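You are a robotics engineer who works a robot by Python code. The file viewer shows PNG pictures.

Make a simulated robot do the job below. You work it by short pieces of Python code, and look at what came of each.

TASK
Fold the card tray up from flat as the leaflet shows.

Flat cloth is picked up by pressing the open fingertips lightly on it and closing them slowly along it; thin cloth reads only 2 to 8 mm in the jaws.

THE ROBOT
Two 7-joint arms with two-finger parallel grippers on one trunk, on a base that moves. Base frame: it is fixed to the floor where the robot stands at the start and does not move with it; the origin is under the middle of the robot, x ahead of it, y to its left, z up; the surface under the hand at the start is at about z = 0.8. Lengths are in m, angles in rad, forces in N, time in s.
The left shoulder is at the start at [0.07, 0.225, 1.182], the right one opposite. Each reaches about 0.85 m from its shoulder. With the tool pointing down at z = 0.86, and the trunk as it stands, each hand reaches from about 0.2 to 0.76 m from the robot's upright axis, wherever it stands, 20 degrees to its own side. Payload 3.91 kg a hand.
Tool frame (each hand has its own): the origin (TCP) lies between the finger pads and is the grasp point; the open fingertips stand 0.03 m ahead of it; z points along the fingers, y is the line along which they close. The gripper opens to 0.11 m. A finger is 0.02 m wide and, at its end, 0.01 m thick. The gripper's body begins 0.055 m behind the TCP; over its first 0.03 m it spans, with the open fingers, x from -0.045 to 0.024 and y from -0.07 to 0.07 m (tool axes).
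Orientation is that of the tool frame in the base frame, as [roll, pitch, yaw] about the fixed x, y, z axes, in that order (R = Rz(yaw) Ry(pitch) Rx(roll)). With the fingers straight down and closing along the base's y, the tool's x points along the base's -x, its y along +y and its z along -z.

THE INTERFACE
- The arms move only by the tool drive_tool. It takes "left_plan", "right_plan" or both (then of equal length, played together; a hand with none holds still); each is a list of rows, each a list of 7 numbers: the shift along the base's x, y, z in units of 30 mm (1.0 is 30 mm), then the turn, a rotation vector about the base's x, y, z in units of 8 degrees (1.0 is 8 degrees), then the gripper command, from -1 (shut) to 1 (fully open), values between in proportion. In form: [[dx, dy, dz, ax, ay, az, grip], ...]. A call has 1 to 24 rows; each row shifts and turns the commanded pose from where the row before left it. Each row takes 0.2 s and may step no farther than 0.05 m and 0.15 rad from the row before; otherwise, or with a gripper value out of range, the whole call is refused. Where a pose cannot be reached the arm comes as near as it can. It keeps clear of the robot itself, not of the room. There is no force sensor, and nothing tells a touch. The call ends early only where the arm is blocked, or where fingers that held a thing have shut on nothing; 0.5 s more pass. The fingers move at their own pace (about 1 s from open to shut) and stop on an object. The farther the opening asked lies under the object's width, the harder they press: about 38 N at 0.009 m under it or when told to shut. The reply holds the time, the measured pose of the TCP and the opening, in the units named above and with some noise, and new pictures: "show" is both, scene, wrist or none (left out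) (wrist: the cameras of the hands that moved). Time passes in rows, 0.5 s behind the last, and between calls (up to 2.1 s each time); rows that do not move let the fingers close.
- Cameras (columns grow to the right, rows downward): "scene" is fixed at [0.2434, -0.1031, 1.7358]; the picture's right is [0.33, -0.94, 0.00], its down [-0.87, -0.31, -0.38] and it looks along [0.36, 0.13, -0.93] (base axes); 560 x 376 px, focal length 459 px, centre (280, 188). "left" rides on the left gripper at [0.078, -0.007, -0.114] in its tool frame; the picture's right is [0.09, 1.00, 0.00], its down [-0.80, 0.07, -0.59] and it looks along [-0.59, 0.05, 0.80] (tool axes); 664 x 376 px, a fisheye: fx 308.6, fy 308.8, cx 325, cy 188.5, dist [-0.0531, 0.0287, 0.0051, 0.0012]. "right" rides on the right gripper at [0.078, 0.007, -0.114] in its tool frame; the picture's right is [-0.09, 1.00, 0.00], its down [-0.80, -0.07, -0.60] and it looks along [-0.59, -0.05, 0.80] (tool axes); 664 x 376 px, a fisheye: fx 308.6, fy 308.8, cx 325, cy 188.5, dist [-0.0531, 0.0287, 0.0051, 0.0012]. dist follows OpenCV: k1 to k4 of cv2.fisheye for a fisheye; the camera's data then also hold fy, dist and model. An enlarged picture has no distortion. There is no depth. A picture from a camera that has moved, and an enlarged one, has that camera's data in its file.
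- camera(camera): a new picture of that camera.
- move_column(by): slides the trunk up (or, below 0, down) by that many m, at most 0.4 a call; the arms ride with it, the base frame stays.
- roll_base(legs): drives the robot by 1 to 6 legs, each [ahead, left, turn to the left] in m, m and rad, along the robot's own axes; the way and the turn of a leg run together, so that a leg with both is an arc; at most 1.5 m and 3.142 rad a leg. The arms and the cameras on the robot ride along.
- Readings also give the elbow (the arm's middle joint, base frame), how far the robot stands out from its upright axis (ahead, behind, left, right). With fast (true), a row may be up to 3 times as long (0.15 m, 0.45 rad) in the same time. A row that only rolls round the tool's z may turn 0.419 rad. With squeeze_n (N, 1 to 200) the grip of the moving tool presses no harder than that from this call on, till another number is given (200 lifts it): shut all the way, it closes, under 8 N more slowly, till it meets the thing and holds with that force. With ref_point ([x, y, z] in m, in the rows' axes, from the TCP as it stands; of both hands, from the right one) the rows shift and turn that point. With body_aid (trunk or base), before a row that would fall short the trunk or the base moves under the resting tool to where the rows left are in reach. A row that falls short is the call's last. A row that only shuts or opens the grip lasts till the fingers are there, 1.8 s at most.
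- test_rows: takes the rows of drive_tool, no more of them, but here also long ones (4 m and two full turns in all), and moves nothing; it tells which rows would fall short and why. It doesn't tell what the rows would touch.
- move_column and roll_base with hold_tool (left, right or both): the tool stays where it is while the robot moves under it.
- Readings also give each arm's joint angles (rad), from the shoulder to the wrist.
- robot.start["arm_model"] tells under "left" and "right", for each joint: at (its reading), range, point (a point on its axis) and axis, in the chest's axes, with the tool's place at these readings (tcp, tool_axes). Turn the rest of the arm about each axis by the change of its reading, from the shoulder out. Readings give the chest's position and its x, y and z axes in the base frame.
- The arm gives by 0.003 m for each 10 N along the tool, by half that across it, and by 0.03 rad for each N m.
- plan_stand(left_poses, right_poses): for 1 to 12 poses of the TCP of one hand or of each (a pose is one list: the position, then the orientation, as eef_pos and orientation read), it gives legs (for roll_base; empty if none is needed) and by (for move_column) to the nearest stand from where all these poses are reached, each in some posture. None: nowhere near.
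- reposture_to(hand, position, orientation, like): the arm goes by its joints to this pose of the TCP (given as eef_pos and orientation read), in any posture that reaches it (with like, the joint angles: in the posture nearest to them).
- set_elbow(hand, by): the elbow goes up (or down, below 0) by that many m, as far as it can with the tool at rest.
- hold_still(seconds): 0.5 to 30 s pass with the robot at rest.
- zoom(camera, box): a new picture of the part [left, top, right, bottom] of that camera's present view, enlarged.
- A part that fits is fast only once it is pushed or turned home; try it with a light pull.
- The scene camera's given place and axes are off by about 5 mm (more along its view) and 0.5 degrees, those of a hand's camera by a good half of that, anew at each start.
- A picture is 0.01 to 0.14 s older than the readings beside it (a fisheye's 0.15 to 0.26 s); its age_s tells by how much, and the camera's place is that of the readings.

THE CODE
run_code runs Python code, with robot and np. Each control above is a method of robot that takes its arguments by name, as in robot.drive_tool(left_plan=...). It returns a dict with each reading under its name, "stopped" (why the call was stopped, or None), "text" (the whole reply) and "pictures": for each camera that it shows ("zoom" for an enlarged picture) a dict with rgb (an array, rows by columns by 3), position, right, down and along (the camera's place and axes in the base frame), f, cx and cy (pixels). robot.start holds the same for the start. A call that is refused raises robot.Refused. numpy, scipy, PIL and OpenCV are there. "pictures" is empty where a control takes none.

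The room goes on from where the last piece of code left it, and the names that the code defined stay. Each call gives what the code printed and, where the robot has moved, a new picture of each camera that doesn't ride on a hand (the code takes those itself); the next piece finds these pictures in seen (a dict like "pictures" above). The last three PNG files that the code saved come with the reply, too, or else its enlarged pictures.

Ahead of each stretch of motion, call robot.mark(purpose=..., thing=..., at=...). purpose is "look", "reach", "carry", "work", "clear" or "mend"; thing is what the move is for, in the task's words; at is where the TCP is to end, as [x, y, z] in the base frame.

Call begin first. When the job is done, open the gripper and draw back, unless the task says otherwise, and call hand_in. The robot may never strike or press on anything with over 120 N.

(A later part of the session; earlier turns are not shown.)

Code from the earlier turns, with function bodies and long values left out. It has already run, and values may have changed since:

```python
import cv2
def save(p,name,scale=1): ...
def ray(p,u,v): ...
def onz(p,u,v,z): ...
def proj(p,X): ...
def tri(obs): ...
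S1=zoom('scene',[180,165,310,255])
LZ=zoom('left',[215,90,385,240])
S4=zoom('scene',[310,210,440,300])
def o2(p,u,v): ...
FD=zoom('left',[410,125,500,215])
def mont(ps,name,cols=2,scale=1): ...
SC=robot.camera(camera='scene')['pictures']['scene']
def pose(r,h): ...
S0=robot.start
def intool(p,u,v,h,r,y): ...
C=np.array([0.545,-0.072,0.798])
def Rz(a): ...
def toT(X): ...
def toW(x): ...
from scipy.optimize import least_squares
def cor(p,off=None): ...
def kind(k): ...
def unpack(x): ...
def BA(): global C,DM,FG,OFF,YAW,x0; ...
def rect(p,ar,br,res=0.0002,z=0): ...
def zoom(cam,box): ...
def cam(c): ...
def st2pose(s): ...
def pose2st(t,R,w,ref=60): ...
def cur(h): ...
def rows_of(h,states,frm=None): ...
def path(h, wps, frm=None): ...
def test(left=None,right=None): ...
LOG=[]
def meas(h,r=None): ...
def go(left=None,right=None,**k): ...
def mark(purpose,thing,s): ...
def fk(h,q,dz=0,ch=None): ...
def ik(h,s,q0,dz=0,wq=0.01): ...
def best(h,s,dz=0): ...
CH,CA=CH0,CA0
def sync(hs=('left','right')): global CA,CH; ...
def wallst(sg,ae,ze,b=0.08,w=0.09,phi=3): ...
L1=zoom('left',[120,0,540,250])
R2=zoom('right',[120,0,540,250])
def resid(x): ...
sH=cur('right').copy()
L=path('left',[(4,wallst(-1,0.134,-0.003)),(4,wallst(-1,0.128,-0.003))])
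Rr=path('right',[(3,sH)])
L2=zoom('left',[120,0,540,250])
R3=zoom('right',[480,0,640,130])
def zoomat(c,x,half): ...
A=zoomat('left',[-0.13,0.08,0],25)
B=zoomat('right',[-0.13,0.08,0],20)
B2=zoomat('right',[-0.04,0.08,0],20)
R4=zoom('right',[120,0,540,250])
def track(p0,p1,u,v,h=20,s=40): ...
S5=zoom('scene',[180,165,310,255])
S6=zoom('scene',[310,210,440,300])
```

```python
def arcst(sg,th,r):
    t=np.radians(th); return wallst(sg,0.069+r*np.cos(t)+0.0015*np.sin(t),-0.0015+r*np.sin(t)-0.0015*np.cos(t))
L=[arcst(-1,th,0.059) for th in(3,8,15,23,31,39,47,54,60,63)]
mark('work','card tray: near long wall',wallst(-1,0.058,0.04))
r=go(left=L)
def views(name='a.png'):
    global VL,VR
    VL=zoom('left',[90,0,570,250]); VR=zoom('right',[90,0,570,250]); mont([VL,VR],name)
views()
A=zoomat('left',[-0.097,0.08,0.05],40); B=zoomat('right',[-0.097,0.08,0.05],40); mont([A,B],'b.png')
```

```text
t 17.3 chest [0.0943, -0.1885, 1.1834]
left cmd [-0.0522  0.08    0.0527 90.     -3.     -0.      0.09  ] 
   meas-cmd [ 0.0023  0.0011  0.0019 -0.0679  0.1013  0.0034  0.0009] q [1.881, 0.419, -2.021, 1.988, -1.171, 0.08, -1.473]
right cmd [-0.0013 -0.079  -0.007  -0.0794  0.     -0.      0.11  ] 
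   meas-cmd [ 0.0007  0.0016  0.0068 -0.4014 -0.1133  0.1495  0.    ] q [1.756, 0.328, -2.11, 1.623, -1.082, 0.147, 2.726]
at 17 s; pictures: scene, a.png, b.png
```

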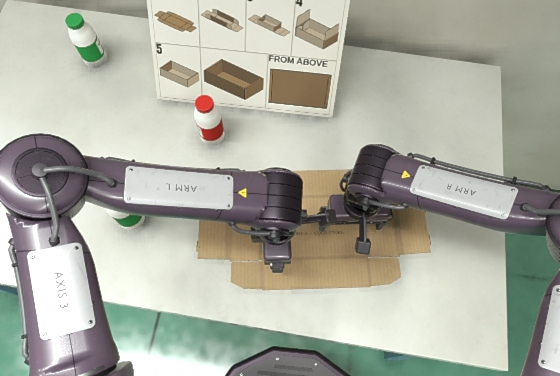

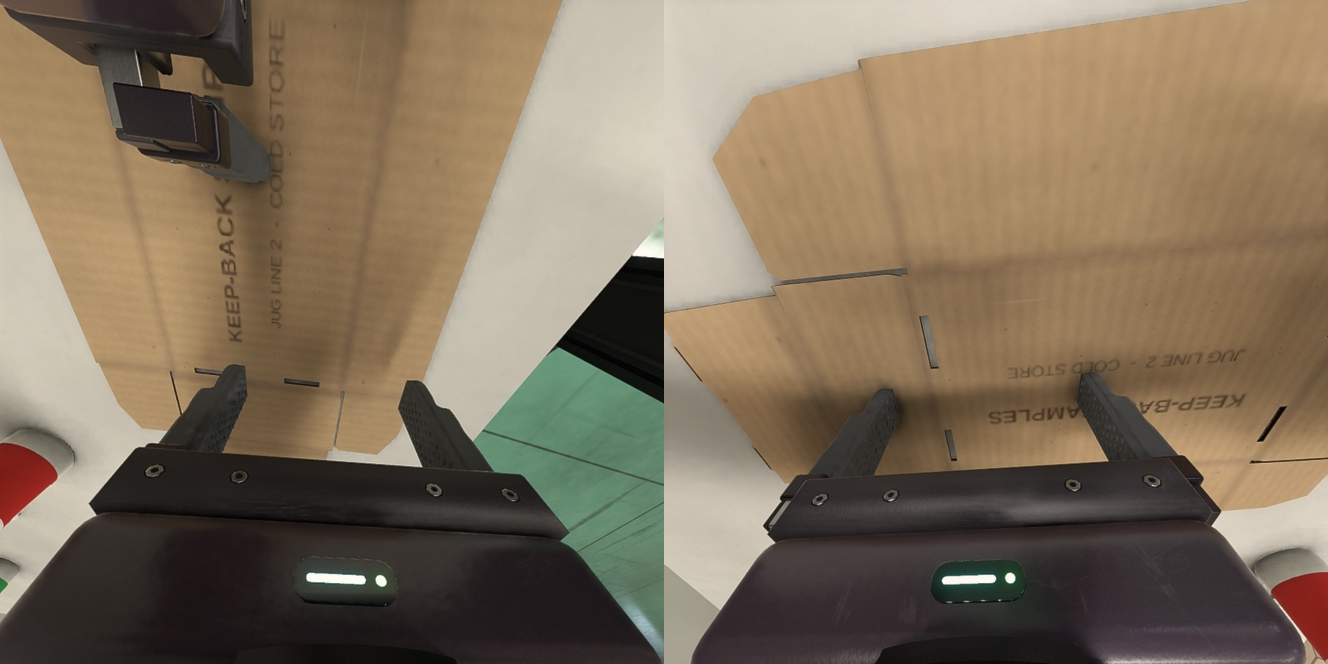

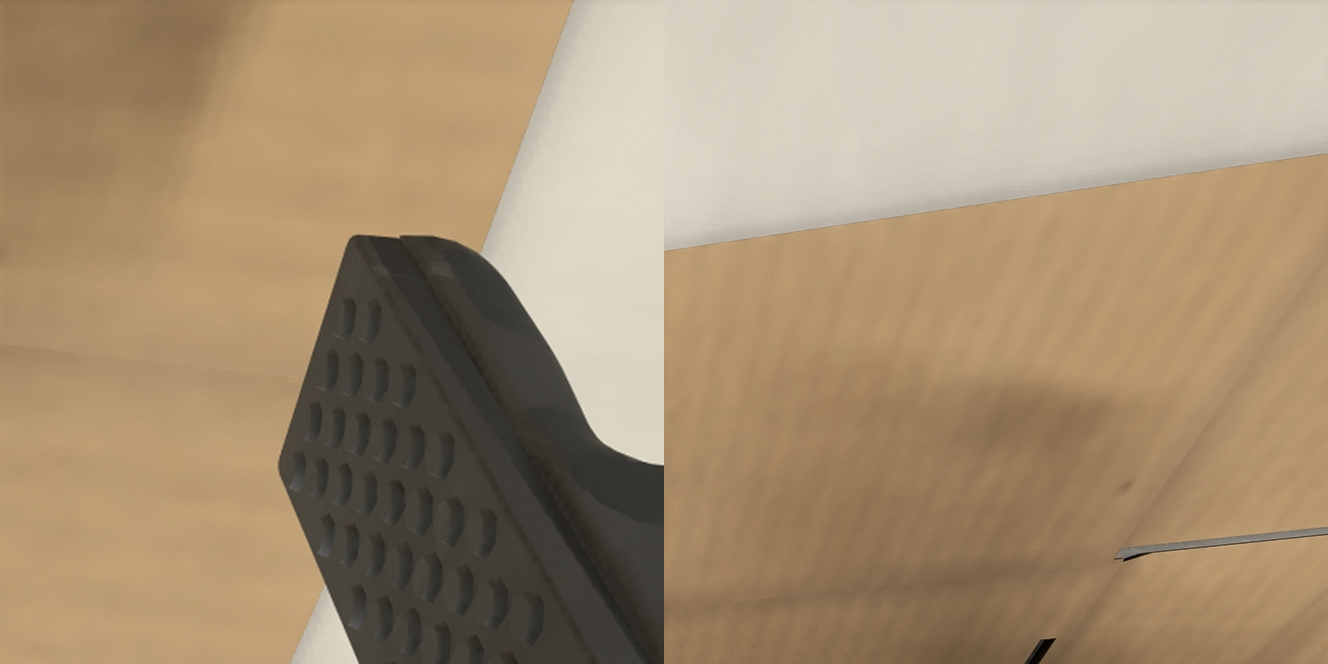

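```python
def still(s=0.5):
    r=robot.hold_still(seconds=s); LOG.append(r); print('t',r['time_s'],'chest',r['chest position'],r['robot x, y, heading'])
    for h in('left','right'): print(h,'meas',meas(h),'\n   meas-cmd',meas(h)-cur(h))
still()
R5=zoom('right',[120,0,540,250])
for u,v in[(251,310),(279,470),(58,266),(220,248),(35,34)]:
    u1,v1,sc=track(R2,R5,u,v); print((u,v),(u1-u,v1-v),sc)
L3=zoom('left',[120,0,540,250]); save(L3,'a.png',2)
for r in LOG:
    CA_=np.array(r['chest axes']).T; CAs=CA; CA=CA_
    print([ (toT(pose(r,h)[0])-toT(fk(h,np.array(r[h+'_joint angles']),ch=r['chest position'])[0])) for h in('left','right')]); CA=CAs
```

```text
t 17.8 chest [0.0943, -0.1884, 1.1834] [0.0914, -0.1879, 0.245]
left meas [-0.0503  0.0812  0.0544 89.9321 -2.8987  0.0034  0.0909] 
   meas-cmd [ 0.0019  0.0012  0.0017 -0.0679  0.1013  0.0034  0.0009]
right meas [-0.0006 -0.0774 -0.0002 -0.4808 -0.1133  0.1495  0.11  ] 
   meas-cmd [ 0.0007  0.0016  0.0068 -0.4014 -0.1133  0.1495  0.    ]
(251, 310) (0, 0) 0.98
(279, 470) (0, 0) 0.99
(58, 266) (-1, 0) 0.98
(220, 248) (0, 0) 0.98
(35, 34) (-1, -1) 0.99
[array([ 0.0037, -0.001 , -0.0017]), array([ 0.0039, -0.0012, -0.0024])]
[array([ 0.0043, -0.0028, -0.0011]), array([ 0.0034, -0.0017, -0.0026])]
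[array([ 0.0012, -0.0007, -0.0021]), array([ 0.0028,  0.0003, -0.002 ])]
[array([ 0.0019,  0.0006, -0.0022]), array([ 0.0032,  0.0014, -0.0018])]
[array([ 0.0042,  0.0002, -0.0012]), array([ 0.0036, -0.    , -0.0015])]
[array([ 0.0043,  0.0002, -0.0013]), array([ 0.0035, -0.0001, -0.0015])]
at 18 s; pictures: scene, a.png
```

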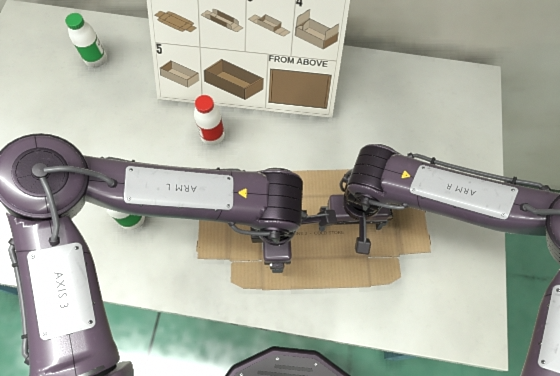

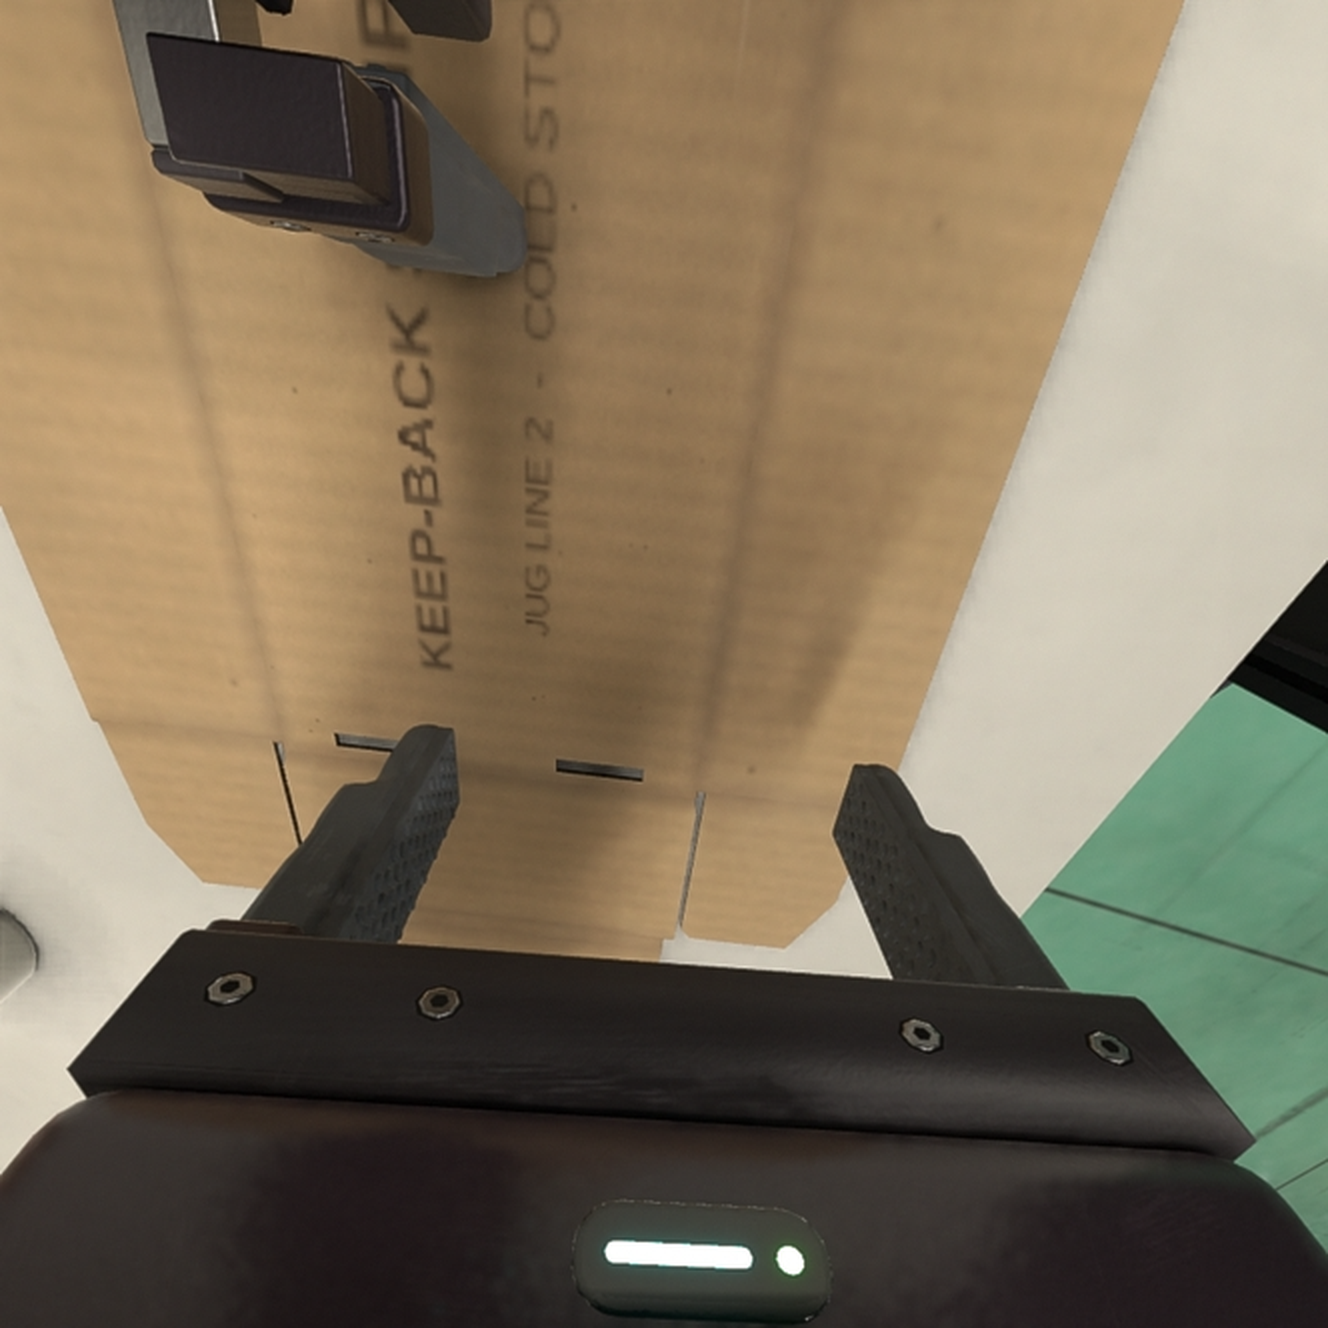

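```python
for nm,u,v in[('slotNL',600,771),('wallFL',93,720),('earFL1',147,826),('earFL2',203,883),('earNL2',785,948),('endNL',675,938),('edge',1185,0),('edge',900,768),('notchN',705,793),('notchF',272,741)]: print('L3',nm,toT(onz(cor(L3),u/2-.25,v/2-.25,C[2])))
for nm,u,v in[('slotFL',176.5,819.5),('notchN',589,876),('notchF',46,816),('wallNL',809,899)]: print('L2',nm,toT(onz(cor(L2),u/2-.25,v/2-.25,C[2])))
for nm,u,v in[('slotFL',160.5,793),('notchN',558,849),('notchF',35,790),('wallNL',772,871)]: print('L1',nm,toT(onz(cor(L1),u/2-.25,v/2-.25,C[2])))
for p,r in((L1,LOG[2]),(L2,LOG[3]),(L3,LOG[5]),(VL,LOG[4]),(LZ,S0)):
    t,R=pose(r,'left'); print(R.T@(p['position']-t),R.T@p['along'])
```

```text
L3 slotNL [-0.0337  0.106   0.    ]
L3 wallFL [0.1338 0.1082 0.    ]
L3 earFL1 [0.1304 0.1489 0.    ]
L3 earFL2 [0.1173 0.1732 0.    ]
L3 earNL2 [-0.1102  0.1735  0.    ]
L3 endNL [-0.0671  0.1746  0.    ]
L3 edge [-0.1299 -0.06    0.    ]
L3 edge [-0.1289  0.0931  0.    ]
L3 notchN [-0.069   0.1098  0.    ]
L3 notchF [0.0749 0.1085 0.    ]
L2 slotFL [0.0411 0.1067 0.    ]
L2 notchN [-0.0682  0.1108  0.    ]
L2 notchF [0.077 0.11  0.   ]
L2 wallNL [-0.1276  0.1107  0.    ]
L1 slotFL [0.0365 0.106  0.    ]
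L1 notchN [-0.0723  0.1099  0.    ]
L1 notchF [0.0723 0.1096 0.    ]
L1 wallNL [-0.1319  0.1093  0.    ]
[ 0.0799 -0.0079 -0.1134] [-0.5941  0.053   0.8027]
[ 0.0788 -0.0084 -0.1139] [-0.5895  0.049   0.8063]
[ 0.0803 -0.0064 -0.1124] [-0.5935  0.0529  0.8032]
[ 0.0802 -0.0064 -0.1125] [-0.593   0.0533  0.8034]
[ 0.0771 -0.006  -0.1127] [-0.5924  0.0505  0.8041]
at 18 s; pictures: none, as the robot has not moved
```

```python
sync(['left'])
sH=cur('right').copy(); sH[2]=-0.009
L=path('left',[(5,wallst(-1,0.136,0.008)),(3,wallst(-1,0.134,-0.005)),(3,wallst(-1,0.1265,-0.005))])
mark('mend','card tray: near long wall',L[-1])
r=go(left=L,right=path('right',[(3,sH)]))
A=zoomat('left',[-0.128,0.08,0],25); B=zoomat('right',[-0.128,0.08,0],20)
mark('work','card tray: near long wall',wallst(-1,0.058,0.04))
r=go(left=[wallst(-1,0.1255,-0.002),wallst(-1,0.1245,0.002),wallst(-1,0.123,0.007)])
A2=zoomat('left',[-0.125,0.08,0.01],25); B2=zoomat('right',[-0.128,0.08,0.003],25)
mont([A,B,A2,B2],'b.png'); views()
```

```text
t 20.5 chest [0.0927, -0.1881, 1.1825]
left cmd [-0.0816  0.08   -0.0026 90.     -3.     -0.      0.09  ] 
   meas-cmd [-0.0044 -0.0016  0.0025 -0.2386  0.5599  0.0675 -0.0004] q [1.775, 0.37, -2.094, 2.016, -1.093, -0.058, -1.415]
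right cmd [-0.0013 -0.079  -0.009  -0.0794  0.     -0.      0.11  ] 
   meas-cmd [ 0.0008  0.0016  0.0088 -0.4016 -0.2279  0.1505  0.    ] q [1.758, 0.328, -2.11, 1.62, -1.084, 0.15, 2.723]
t 21.4 chest [0.0944, -0.1887, 1.1826]
left cmd [-0.0781  0.08    0.0094 90.     -3.     -0.      0.09  ] 
   meas-cmd [-0.001   0.0013  0.0009 -0.1236 -0.2997  0.0644 -0.0013] q [1.799, 0.384, -2.08, 2.028, -1.108, -0.047, -1.414]
right cmd [-0.0013 -0.079  -0.009  -0.0794  0.     -0.      0.11  ] 
   meas-cmd [ 0.0016  0.0004  0.0086 -0.6877 -0.0577 -0.0332 -0.0001] q [1.758, 0.33, -2.108, 1.621, -1.084, 0.148, 2.728]
at 21 s; pictures: scene, b.png, a.png
```

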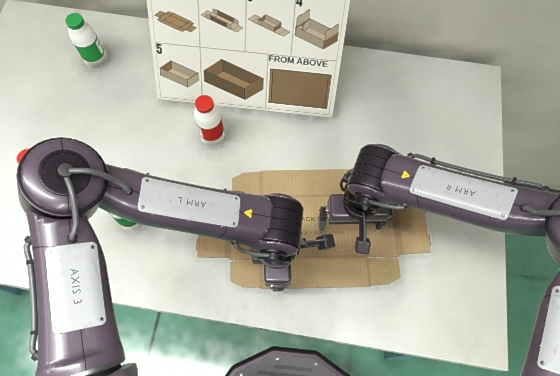

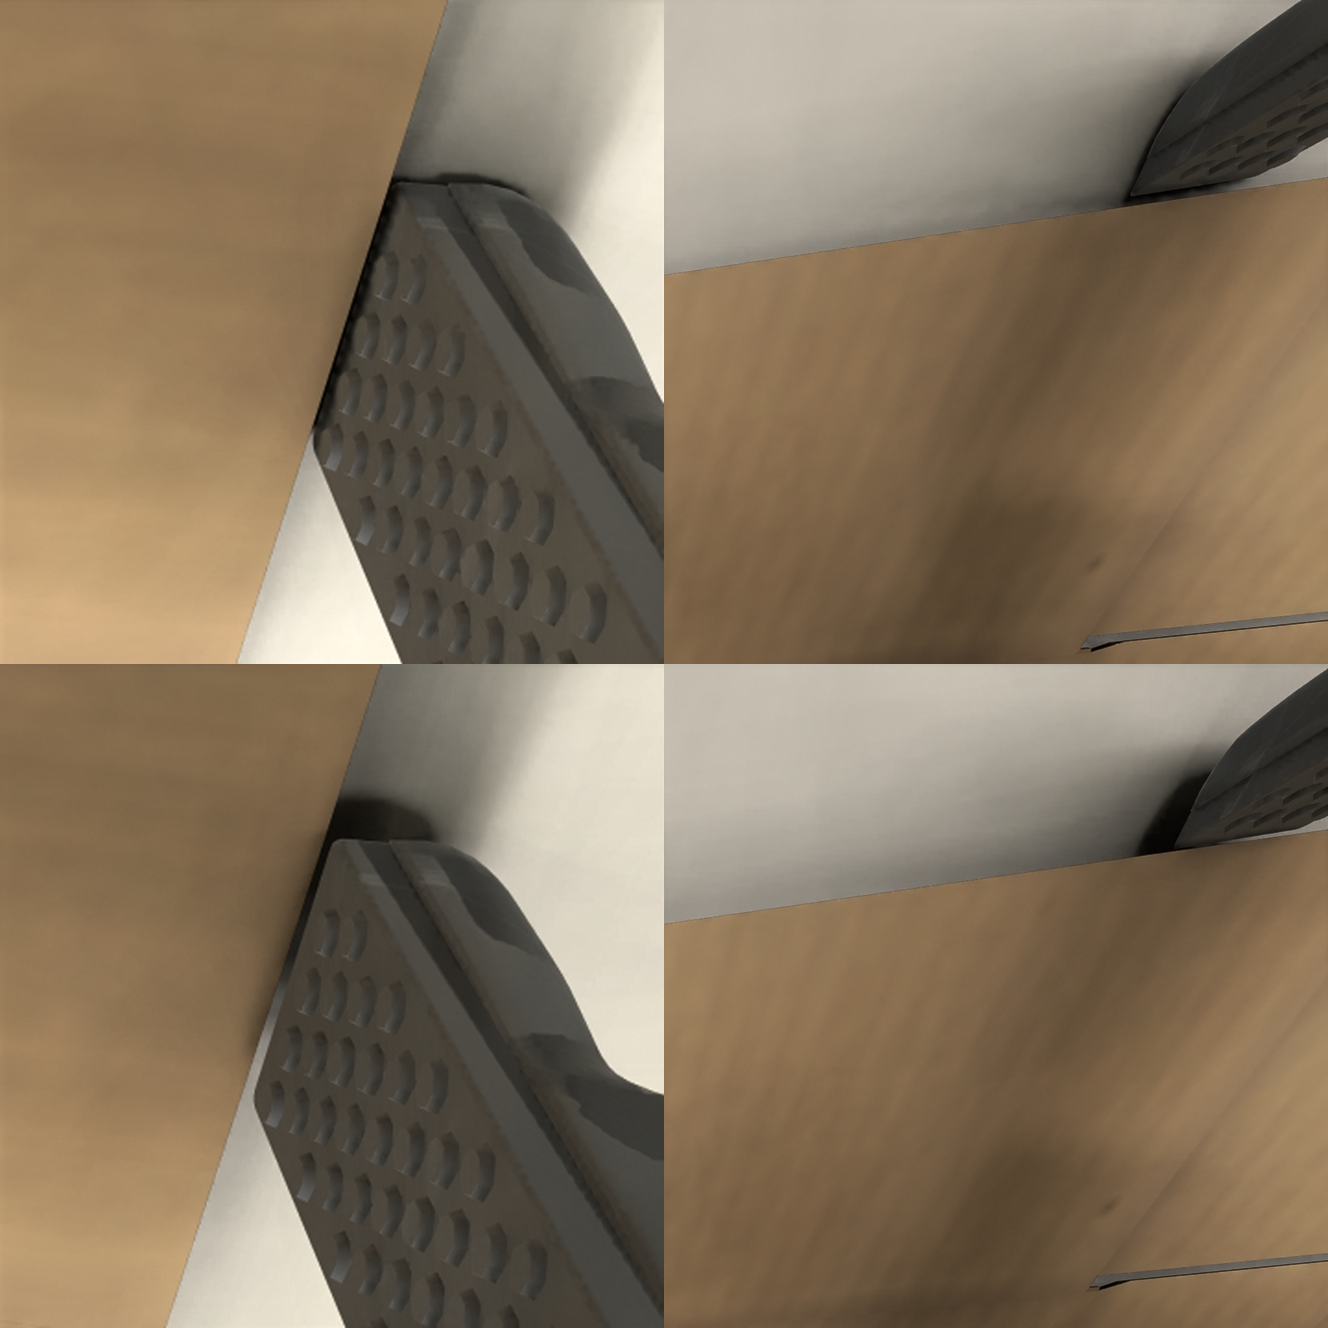

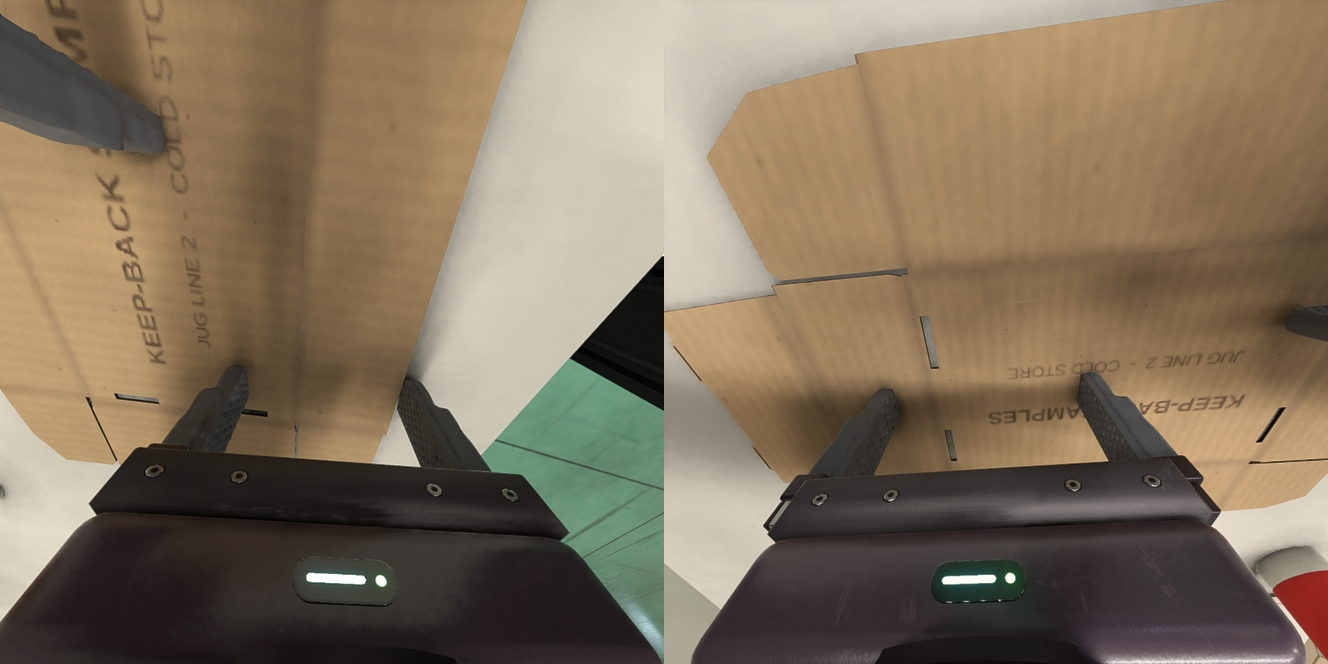

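```python
# tray pose relative to the nominal tray frame: TP=(da,db,dyaw deg)
TP=np.array([0.0,0,0])
def trp(x,tp=None):
    tp=TP if tp is None else tp; return np.array(x)@Rz(np.radians(tp[2])).T+[tp[0],tp[1],0]
HA,HB,HE=0.069,0.113,0.1105; T2=0.0014
def wallpt(sg,th,b,r,n=T2):
    t=np.radians(th); return np.array([sg*(HA+r*np.cos(t)-n*np.sin(t)),b,-T2+r*np.sin(t)+n*np.cos(t)])
def fit(obs,f,x0_):
    def res(x):
        X=f(x); return np.concatenate([proj(cor(p),toW(X[i]))[0]-[u,v] for i,(p,u,v) in enumerate(obs)])
    s=least_squares(res,x0_,x_scale='jac'); return s.x,np.round(s.fun,1)
print(fit([(VR,192,54),(VR,265,342),(VR,287,445),(VR,110,286),(VR,608,424),(VR,243,268.5)],lambda x:trp([wallpt(-1,x[3],-.1103,.0627),[-.0364,-.1066,0],[.0364,-.1066,0],[-.07,-.1765,0],[.0364,.1066,0],[-.072,-.1103,0]],x),[0,0,0,5]))
print('pad corner before',toT(tri([(cor(A),396,184),(cor(B),1131-664,195)])[0]),'after',toT(tri([(cor(A2),334,841-664),(cor(B2),1175-664,847-664)])[0]))
for p,pts in((A,[(447,0),(237,663)]),(A2,[(381,0),(165,663)])):
    q=B if p is A else B2; qs=[(0,274),(663,176)] if p is A else [(0,923-664),(663,829-664)]
    o,d1=ray(cor(q),*qs[0]); _,d2=ray(cor(q),*qs[1]); n=np.cross(d1,d2)
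    for u,v in pts:
        o1,d=ray(cor(p),u,v); print('edge',toT(o1+d*((o-o1)@n)/(d@n)))
```

```text
(array([ 0.0019,  0.0002, -0.7805,  2.4   ]), array([ 0.3, -0.3,  1.5,  1.2,  1. ,  0.8, -2. ,  0.6, -0.1,  0.2, -0.4, -0.8]))
pad corner before [-0.1309  0.071  -0.0047] after [-0.1278  0.0738 -0.0005]
edge [-0.2662  0.2104 -0.411 ]
edge [-0.2896  0.4577 -0.4869]
edge [-0.079   0.0062  0.1473]
edge [-0.079   0.0074  0.1474]
at 21 s; pictures: none, as the robot has not moved
```

```python
A2=zoomat('left',[-0.125,0.08,0.01],25); B2=zoomat('right',[-0.128,0.08,0.003],25)
mont([A2,B2],'b.png'); views(); print(A2['age_s'],robot.camera(camera='left')['text'])
```

```text
0.206 taken
at 21 s; pictures: b.png, a.png
```

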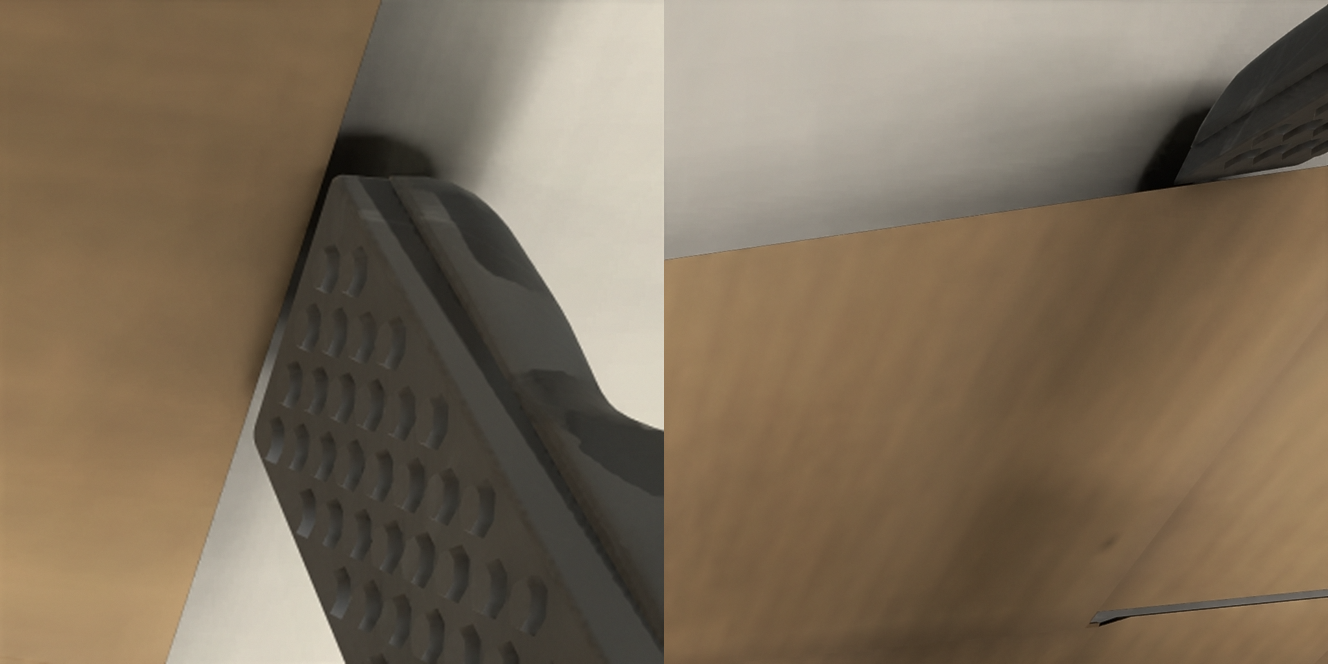

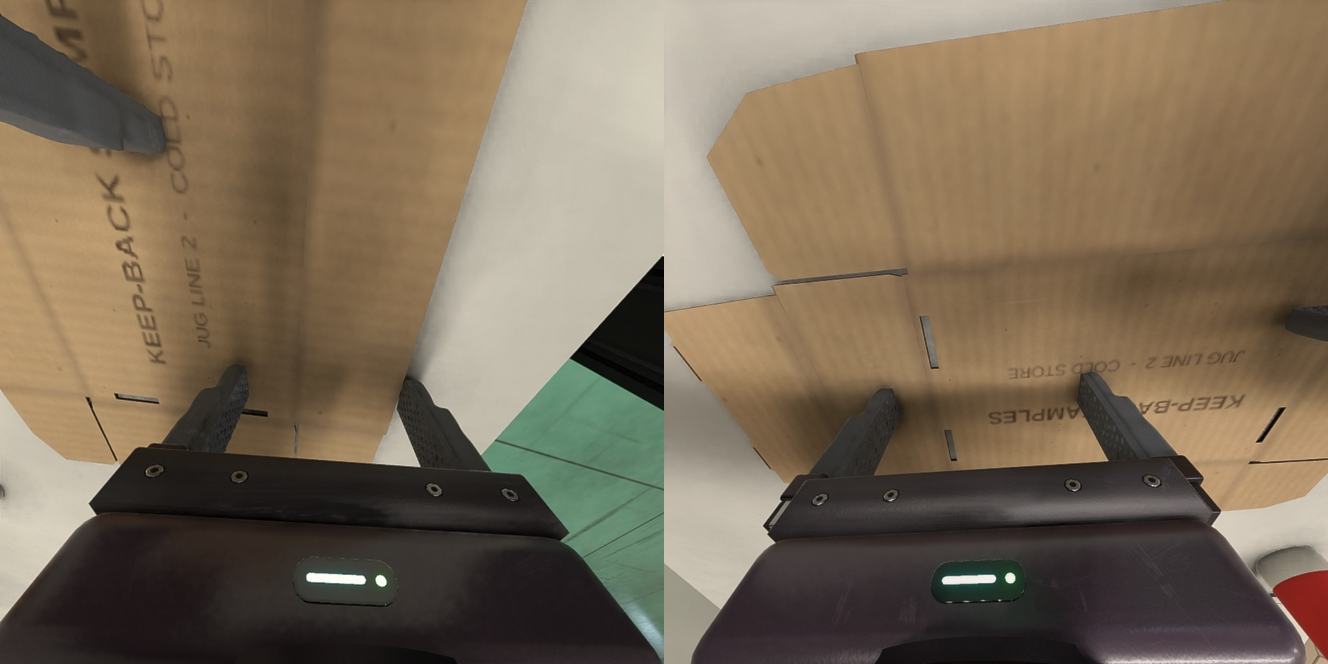

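```python
r=go(left=[arcst(-1,16,0.0542),arcst(-1,22,0.0537),arcst(-1,24,0.0535)])
A2=zoomat('left',[-0.119,0.08,0.02],25); B2=zoomat('right',[-0.125,0.08,0.01],35)
mont([A2,B2],'b.png'); views()
```

```text
t 23.1 chest [0.0945, -0.1887, 1.1825]
left cmd [-0.0735  0.08    0.0212 90.     -3.     -0.      0.09  ] 
   meas-cmd [ 0.     -0.0014  0.0001 -0.1252 -0.3571  0.0073 -0.0013] q [1.822, 0.389, -2.063, 2.028, -1.126, -0.019, -1.417]
right cmd [-0.0013 -0.079  -0.009  -0.0794  0.     -0.      0.11  ] 
   meas-cmd [ 0.0016  0.0004  0.0086 -0.6877 -0.115  -0.0324 -0.0001] q [1.758, 0.33, -2.108, 1.621, -1.084, 0.148, 2.73]
at 23 s; pictures: scene, b.png, a.png
```

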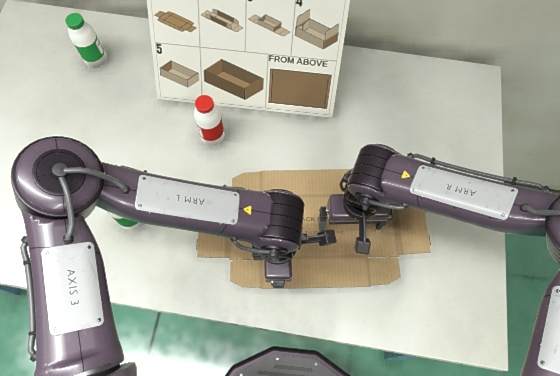

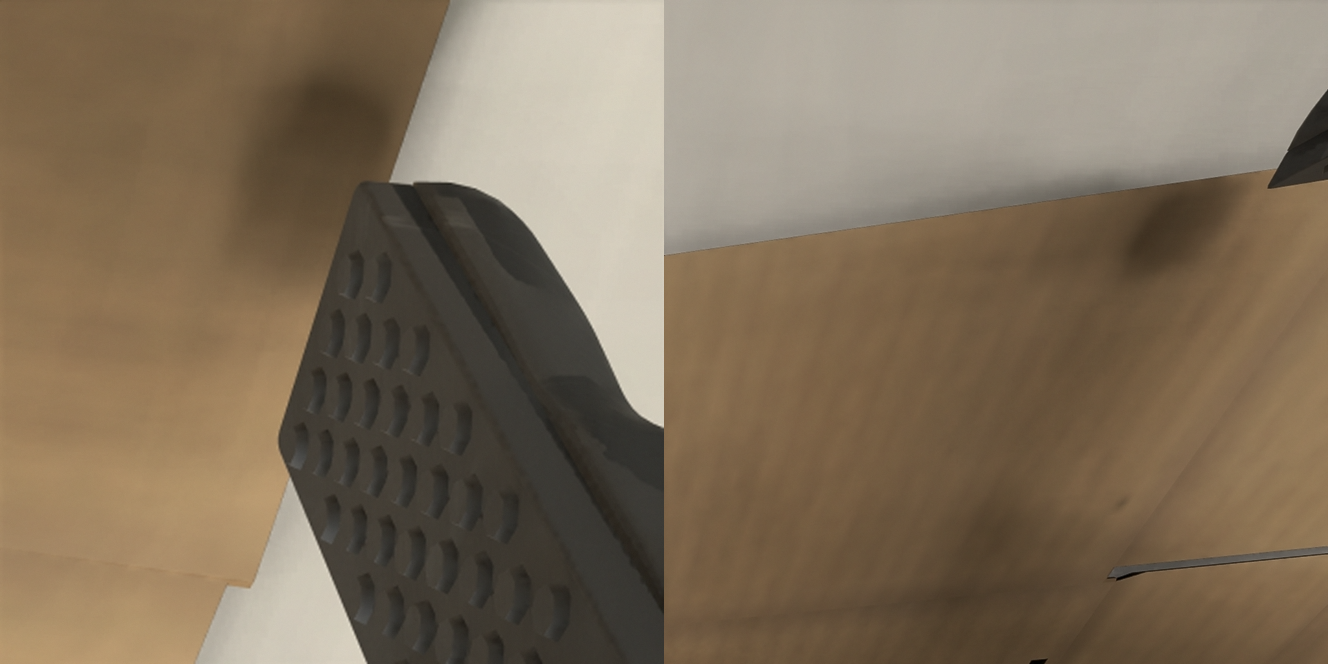

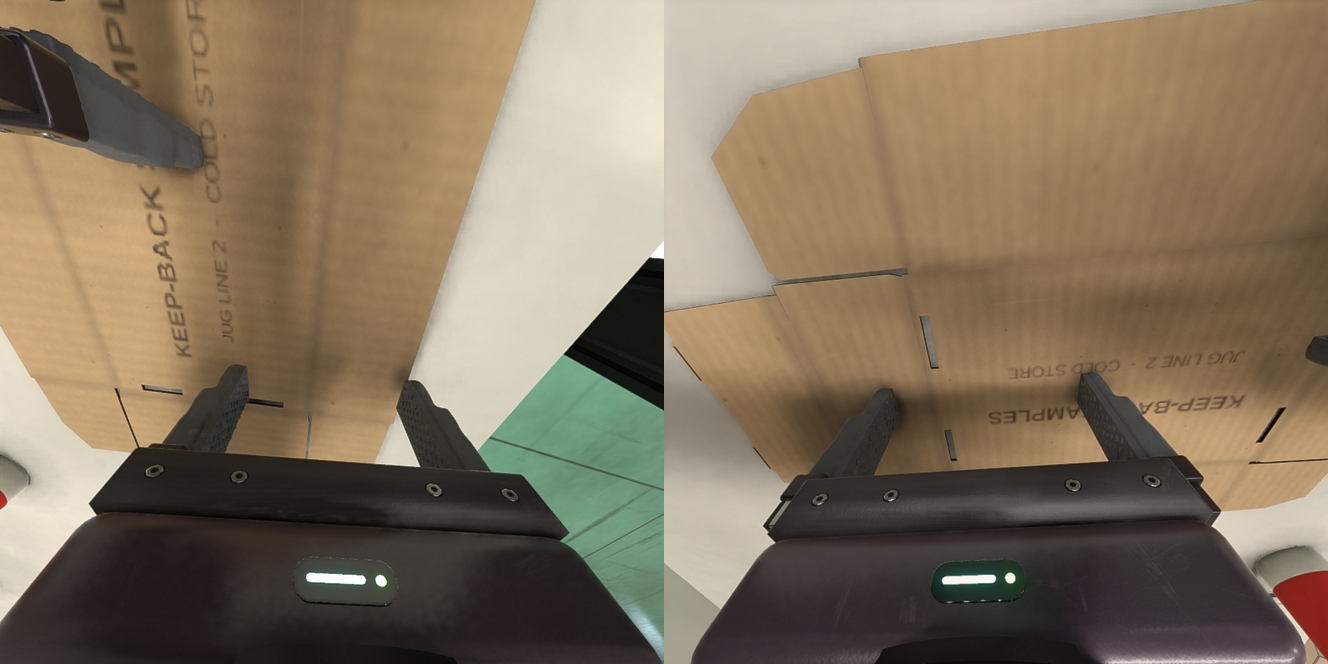

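```python
E=[toT(onz(cor(SC),u/2-.25,v/2-.25,C[2]-.003)) for u,v in[(440,620),(960,735)]]; print(E)
print([toT(onz(cor(L3),u/2-.25,v/2-.25,C[2]-.003)) for u,v in[(1327,568),(1035,908)]])
print([toT(onz(cor(L1),u/2-.25,v/2-.25,C[2]-.003)) for u,v in[(1327,530),(1014,905)]])
for phi in(15,25,35):
    s=wallst(-1,0.21,-0.018,phi=phi); s0=wallst(-1,0.215,0.02,phi=phi)
    print(phi,s); test(left=[s0,s],right=[[-0.09,-0.079,-0.009,0,0,0,.11]])
```

```text
[array([-0.1645,  0.1967, -0.003 ]), array([-0.2899, -0.2998, -0.003 ])]
[array([-0.2198,  0.0253, -0.003 ]), array([-0.1964,  0.1435, -0.003 ])]
[array([-0.2225,  0.0159, -0.003 ]), array([-0.2027,  0.1139, -0.003 ])]
15 [np.float64(-0.16653333781699192), 0.08, np.float64(-0.006353142970386565), 90, -15, 0, 0.09]
left_plan 2 max step 0.10440374217682123 0.20943951023931956
right_plan 2 max step 0.08870299520878488 0.0013859860379131959
every row is in reach
25 [np.float64(-0.16921614958335074), 0.08, np.float64(0.0010178217783314743), 90, -25, 0, 0.09]
left_plan 2 max step 0.11242589963461987 0.3839724354387524
right_plan 2 max step 0.08870299520878488 0.0013859860379131959
left hand would fall short: row 1, 2 (row 1: the arm would meet the robot's body; short by 0.011 m and 0.035 rad; another posture of the arm reaches the last pose; with body_aid the robot looks for a place from which the rows are in reach)
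35 [np.float64(-0.17313815800699536), 0.08, np.float64(0.007810939635797074), 90, -35, 0, 0.09]
left_plan 2 max step 0.12126323013818359 0.5585053606381852
right_plan 2 max step 0.08870299520878488 0.0013859860379131959
left hand would fall short: row 1, 2 (row 1: the arm would meet the robot's body; short by 0.033 m and 0.157 rad; the last pose is in reach with the trunk moved by 0.05 m; with body_aid the robot looks for a place from which the rows are in reach)
at 23 s; pictures: scene
```

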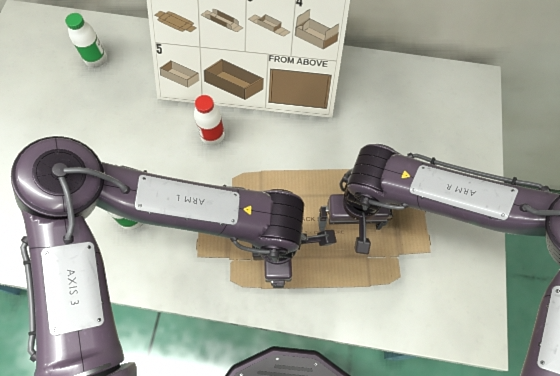

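```python
sync([])
for dz in(0.08,0.12):
  for h,s in [('left',wallst(-1,0.216,-0.018,phi=30)),('left',[0.045,.085,0.01,90,0,0,0]),('left',[-.12,.085,.13,90,0,0,0]),('left',[-.04,.23,0,180,0,30,0]),('left',[-.04,.06,.07,180,0,0,0]),('right',[-0.1,-.08,0,0,0,0,0]),('right',[-0.125,-.16,0.02,0,0,0,0]),('right',[0.045,-.16,0.02,0,0,0,0]),('right',[-.04,-.23,0,0,0,-30,0])]:
    mg,q=best(h,s,dz)
    print(dz,h,np.round(s,3).tolist(),round(mg,2),None if q is None else (np.round(q,2).tolist(),'j5',np.round(toT(fk(h,q,dz)[2][4]),3).tolist()))
```

```text
0.08 left [-0.177, 0.08, 0.004, 90.0, -30.0, 0.0, 0.09] 0.34 ([0.45, 0.64, -1.49, 2.18, -0.63, -1.62, -2.46], 'j5', [-0.244, 0.138, 0.215])
0.08 left [0.045, 0.085, 0.01, 90.0, 0.0, 0.0, 0.0] 0.42 ([1.56, 0.29, -2.1, 1.38, -1.05, 0.08, -1.89], 'j5', [0.039, 0.083, 0.304])
0.08 left [-0.12, 0.085, 0.13, 90.0, 0.0, 0.0, 0.0] 0.34 ([1.96, 0.38, -2.09, 2.17, -1.07, 0.1, -1.29], 'j5', [-0.127, 0.087, 0.424])
0.08 left [-0.04, 0.23, 0.0, 180.0, 0.0, 30.0, 0.0] 0.69 ([0.98, 1.24, -1.56, 1.82, -0.77, 0.12, -0.96], 'j5', [-0.045, 0.371, 0.258])
0.08 left [-0.04, 0.06, 0.07, 180.0, 0.0, 0.0, 0.0] 0.41 ([1.78, 0.28, -2.15, 1.79, -1.02, 0.1, 0.04], 'j5', [-0.047, 0.06, 0.364])
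0.08 right [-0.1, -0.08, 0.0, 0.0, 0.0, 0.0, 0.0] 0.28 ([1.39, 0.5, -1.93, 1.81, -1.17, -0.26, 2.72], 'j5', [-0.083, -0.088, 0.292])
0.08 right [-0.125, -0.16, 0.02, 0.0, 0.0, 0.0, 0.0] 0.36 ([1.62, 0.73, -2.17, 2.01, -1.04, -0.19, 2.64], 'j5', [-0.112, -0.167, 0.313])
0.08 right [0.045, -0.16, 0.02, 0.0, 0.0, 0.0, 0.0] 0.43 ([1.59, 0.39, -2.13, 1.32, -1.03, 0.15, 2.4], 'j5', [0.037, -0.152, 0.313])
0.08 right [-0.04, -0.23, 0.0, 0.0, 0.0, -30.0, 0.0] 0.6 ([1.38, 0.97, -1.96, 1.47, -0.81, 0.43, 1.98], 'j5', [-0.052, -0.349, 0.263])
0.12 left [-0.177, 0.08, 0.004, 90.0, -30.0, 0.0, 0.09] 0.47 ([0.6, 0.57, -1.67, 2.05, -0.75, -1.53, -2.19], 'j5', [-0.235, 0.124, 0.227])
0.12 left [0.045, 0.085, 0.01, 90.0, 0.0, 0.0, 0.0] 0.45 ([1.47, 0.26, -2.12, 1.29, -0.99, 0.05, -1.93], 'j5', [0.041, 0.084, 0.304])
0.12 left [-0.12, 0.085, 0.13, 90.0, 0.0, 0.0, 0.0] 0.4 ([1.85, 0.36, -2.14, 2.12, -1.04, -0.0, -1.32], 'j5', [-0.12, 0.085, 0.424])
0.12 left [-0.04, 0.23, 0.0, 180.0, 0.0, 30.0, 0.0] 0.79 ([1.03, 1.16, -1.74, 1.72, -0.64, 0.14, -0.98], 'j5', [-0.046, 0.369, 0.258])
0.12 left [-0.04, 0.06, 0.07, 180.0, 0.0, 0.0, 0.0] 0.41 ([1.62, 0.29, -2.1, 1.7, -1.06, -0.01, -0.04], 'j5', [-0.039, 0.06, 0.364])
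0.12 right [-0.1, -0.08, 0.0, 0.0, 0.0, 0.0, 0.0] 0.34 ([1.27, 0.49, -1.91, 1.71, -1.13, -0.33, 2.63], 'j5', [-0.079, -0.092, 0.29])
0.12 right [-0.125, -0.16, 0.02, 0.0, 0.0, 0.0, 0.0] 0.43 ([1.43, 0.74, -2.07, 1.91, -1.03, -0.28, 2.55], 'j5', [-0.107, -0.172, 0.311])
0.12 right [0.045, -0.16, 0.02, 0.0, 0.0, 0.0, 0.0] 0.42 ([1.45, 0.38, -2.04, 1.2, -1.05, 0.07, 2.31], 'j5', [0.042, -0.156, 0.314])
0.12 right [-0.04, -0.23, 0.0, 0.0, 0.0, -30.0, 0.0] 0.66 ([1.25, 0.91, -1.91, 1.36, -0.77, 0.42, 1.93], 'j5', [-0.051, -0.349, 0.263])
at 23 s; pictures: none, as the robot has not moved
```

```python
sL=wallst(-1,0.236,-0.02,b=0.088,phi=30)
mark('mend','card tray: near long wall',sL)
r=robot.move_column(by=0.12,hold_tool='both'); LOG.append(r); print(r['text']); sync([])
print(meas('left')-cur('left'),meas('right')-cur('right'))
L=path('left',[(9,wallst(-1,0.240,0.014,b=0.088,phi=27)),(4,sL)])
s=cur('right').copy(); s[2]=-0.005; s2=s.copy(); s2[0]-=0.10
Rr=path('right',[(1,s),(9,s2)])
kw={'left_plan':rows_of('left',L),'right_plan':rows_of('right',Rr+[Rr[-1]]*3)}
tx=robot.test_rows(**kw)['text']; print(tx)
if 'every row' in tx and not r['stopped']:
    r=go(left=L,right=Rr); views()
```

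```text
time_s: 25.4
left_eef_pos: [0.4489, -0.0311, 0.854]
left_orientation: [-3.083, 0.0, -1.192]
left_grip_width: 0.0887
left_joint angles: [1.578, 0.288, -2.224, 1.808, -0.932, -0.197, -1.534]
left_elbow: [0.3706, 0.1856, 1.289]
right_eef_pos: [0.5774, -0.1487, 0.8326]
right_orientation: [3.141, 0.001, -2.774]
right_grip_width: 0.1099
right_joint angles: [1.522, 0.222, -2.229, 1.393, -0.901, 0.059, 2.656]
right_elbow: [0.5138, -0.3643, 1.2757]
trunk travel left (down, up): [-0.797, 0.143]
robot x, y, heading: [0.0914, -0.1879, 0.245]
stands out: [0.528, 0.265, 0.366, 0.354]
chest position: [0.0949, -0.1895, 1.3004]
chest axes: [[0.9703, 0.2418, -0.0023], [-0.2418, 0.9703, -0.0003], [0.0022, 0.0008, 1.0]]
[-0.     -0.0017 -0.0002 -0.1252 -0.3571  0.0073 -0.0013] [ 0.0016  0.0004  0.0086 -0.6877 -0.0577 -0.0332 -0.0001]
left hand would fall short: row 8, 9 (row 8: the arm would meet the robot's body; short by 0.006 m and 0.017 rad; another posture of the arm reaches the last pose; with body_aid the robot looks for a place from which the rows are in reach)
at 25 s; pictures: scene
```

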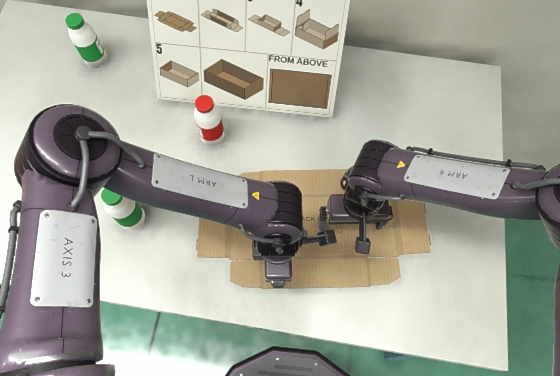

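```python
sL=wallst(-1,0.219,-0.022,b=0.088,phi=30)
mark('mend','card tray: near long wall',sL)
L=path('left',[(7,wallst(-1,0.218,0.009,b=0.088,phi=23)),(4,sL)])
s=cur('right').copy(); s[2]=-0.005; s2=s.copy(); s2[0]-=0.098
Rr=path('right',[(3,s),(10,s2)])
def ok(left=None,right=None):
    n=max(len(left or []),len(right or [])); kw={}
    idx=list(range(n)) if n<=24 else sorted(set(np.round(np.linspace(0,n-1,24)).astype(int)))
    for h,s in(('left',left),('right',right)):
        if s:
            s=list(s)+[s[-1]]*(n-len(s)); v=np.array(rows_of(h,s))
            if np.linalg.norm(v[:,:3],axis=1).max()*.03>.05 or np.radians(8)*np.linalg.norm(v[:,3:6],axis=1).max()>.15: print('step too long',h,np.linalg.norm(v[:,:3],axis=1).max()*.03,np.radians(8)*np.linalg.norm(v[:,3:6],axis=1).max()); return False
            kw[h+'_plan']=rows_of(h,[s[i] for i in idx])
    tx=robot.test_rows(**kw)['text']; print(tx); return 'every row' in tx
if ok(L,Rr):
    r=go(left=L,right=Rr); views()
```

```text
every row is in reach
t 28.8 chest [0.0958, -0.1874, 1.3025]
left cmd [ -0.18     0.088    0.0005  90.     -30.       0.       0.09  ] 
   meas-cmd [ 0.0005  0.0004  0.002   0.0886  0.0005 -0.1064 -0.0013] q [1.304, -0.15, -2.393, 1.983, -1.431, -0.913, -0.593]
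right cmd [-0.0993 -0.079  -0.005  -0.0794  0.     -0.      0.11  ] 
   meas-cmd [ 0.0022  0.0016  0.0055 -0.172  -0.2866 -0.0327 -0.0001] q [1.388, 0.44, -2.058, 1.74, -1.033, -0.264, 2.71]
at 29 s; pictures: scene, a.png
```

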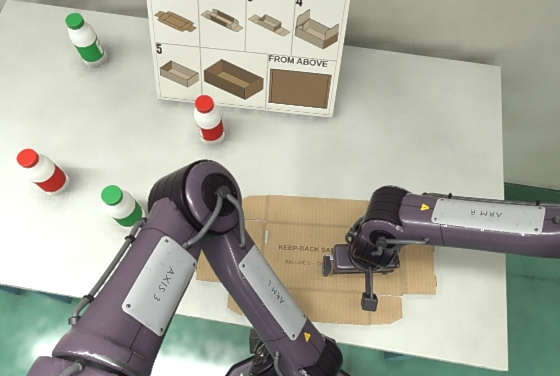

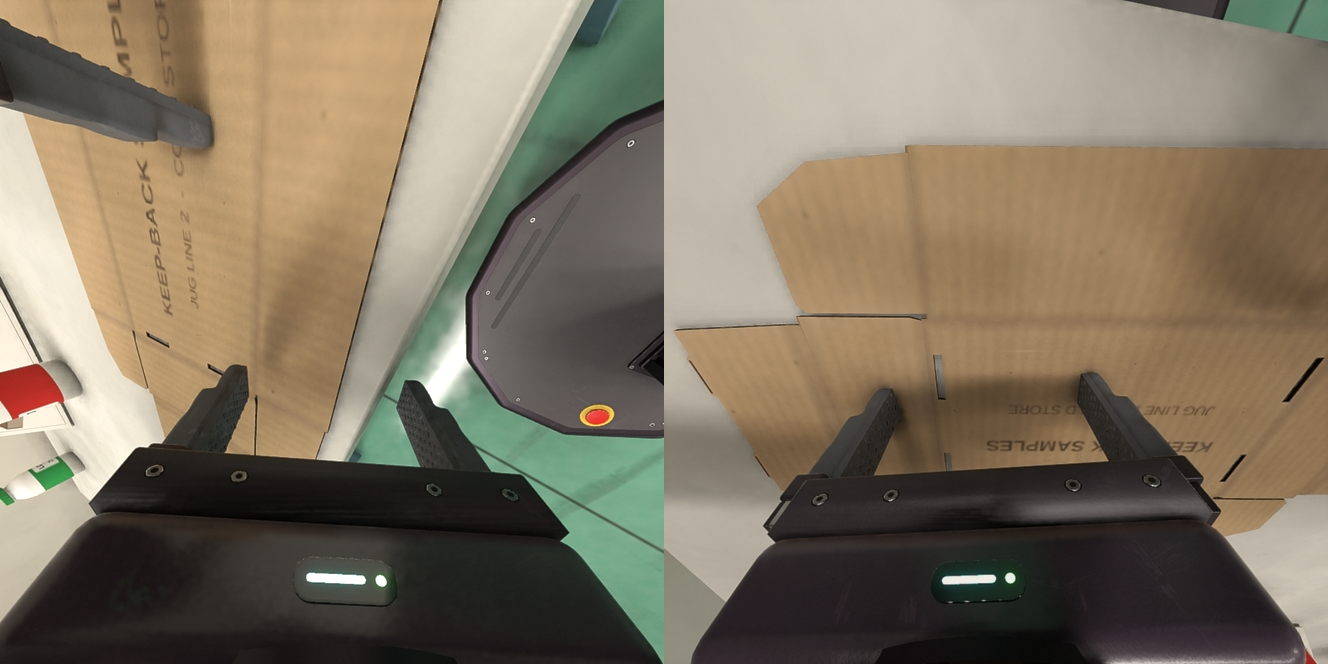

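```python
PT={'wallNR':[-.1317,-.1103,0],'wallNL':[-.1317,.1103,0],'wallFR':[.1317,-.1103,0],'wallFL':[.1317,.1103,0],
'slotNR':[-.0364,-.1066,0],'slotNL':[-.0364,.1066,0],'slotFR':[.0364,-.1066,0],'slotFL':[.0364,.1066,0],
'endNR':[-.07,-.1767,0],'endNL':[-.07,.1767,0],'endFR':[.07,-.1767,0],'endFL':[.07,.1767,0],
'inNR':[-.063,-.2435,0],'inNL':[-.063,.2435,0],'inFR':[.063,-.2435,0],'inFL':[.063,.2435,0]}
def fitpose(obs):
    x,e=fit([o[1:] for o in obs],lambda x:trp([PT[o[0]] for o in obs],x),TP); print('pose',x,e); return x
TP=fitpose([('wallNR',VR,242,145),('slotNR',VR,276,377),('endNR',VR,135,316),('slotNL',VR,639,380),('slotFL',VR,569,468),('inNR',VR,11,329)])
for nm,u,v in[('wallNL',327,431),('edge',438,0),('slotFL',158,339),('table',596,0),('table',351,461),('table in',560,0),('table in',338,459)]: print(nm,toT(onz(cor(VL),u,v,C[2]-(.003 if 'table' in nm else 0))))
print(trp(PT['wallNL']),toT(LOG[-1]['left_elbow']))
A=zoomat('left',[-0.2,0.08,0],50); B=zoom('right',[400,0,660,150]); mont([A,B],'b.png')
```

```text
pose [-0.0648 -0.0012 -5.6259] [ 1.5 -1.4  0.8  1.4 -2.4  1.3  0.6  0.7  0.3  0.4 -1.1  1.4]
wallNL [-0.1844  0.1201  0.    ]
edge [-0.2002 -0.0409  0.    ]
slotFL [-0.0173  0.1009  0.    ]
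table [-0.2389 -0.0375 -0.003 ]
table [-0.204   0.1387 -0.003 ]
table in [-0.2309 -0.0384 -0.003 ]
table in [-0.1945  0.1422 -0.003 ]
[-0.1851  0.1214  0.    ] [-0.0989  0.1823  0.4063]
at 29 s; pictures: b.png
```

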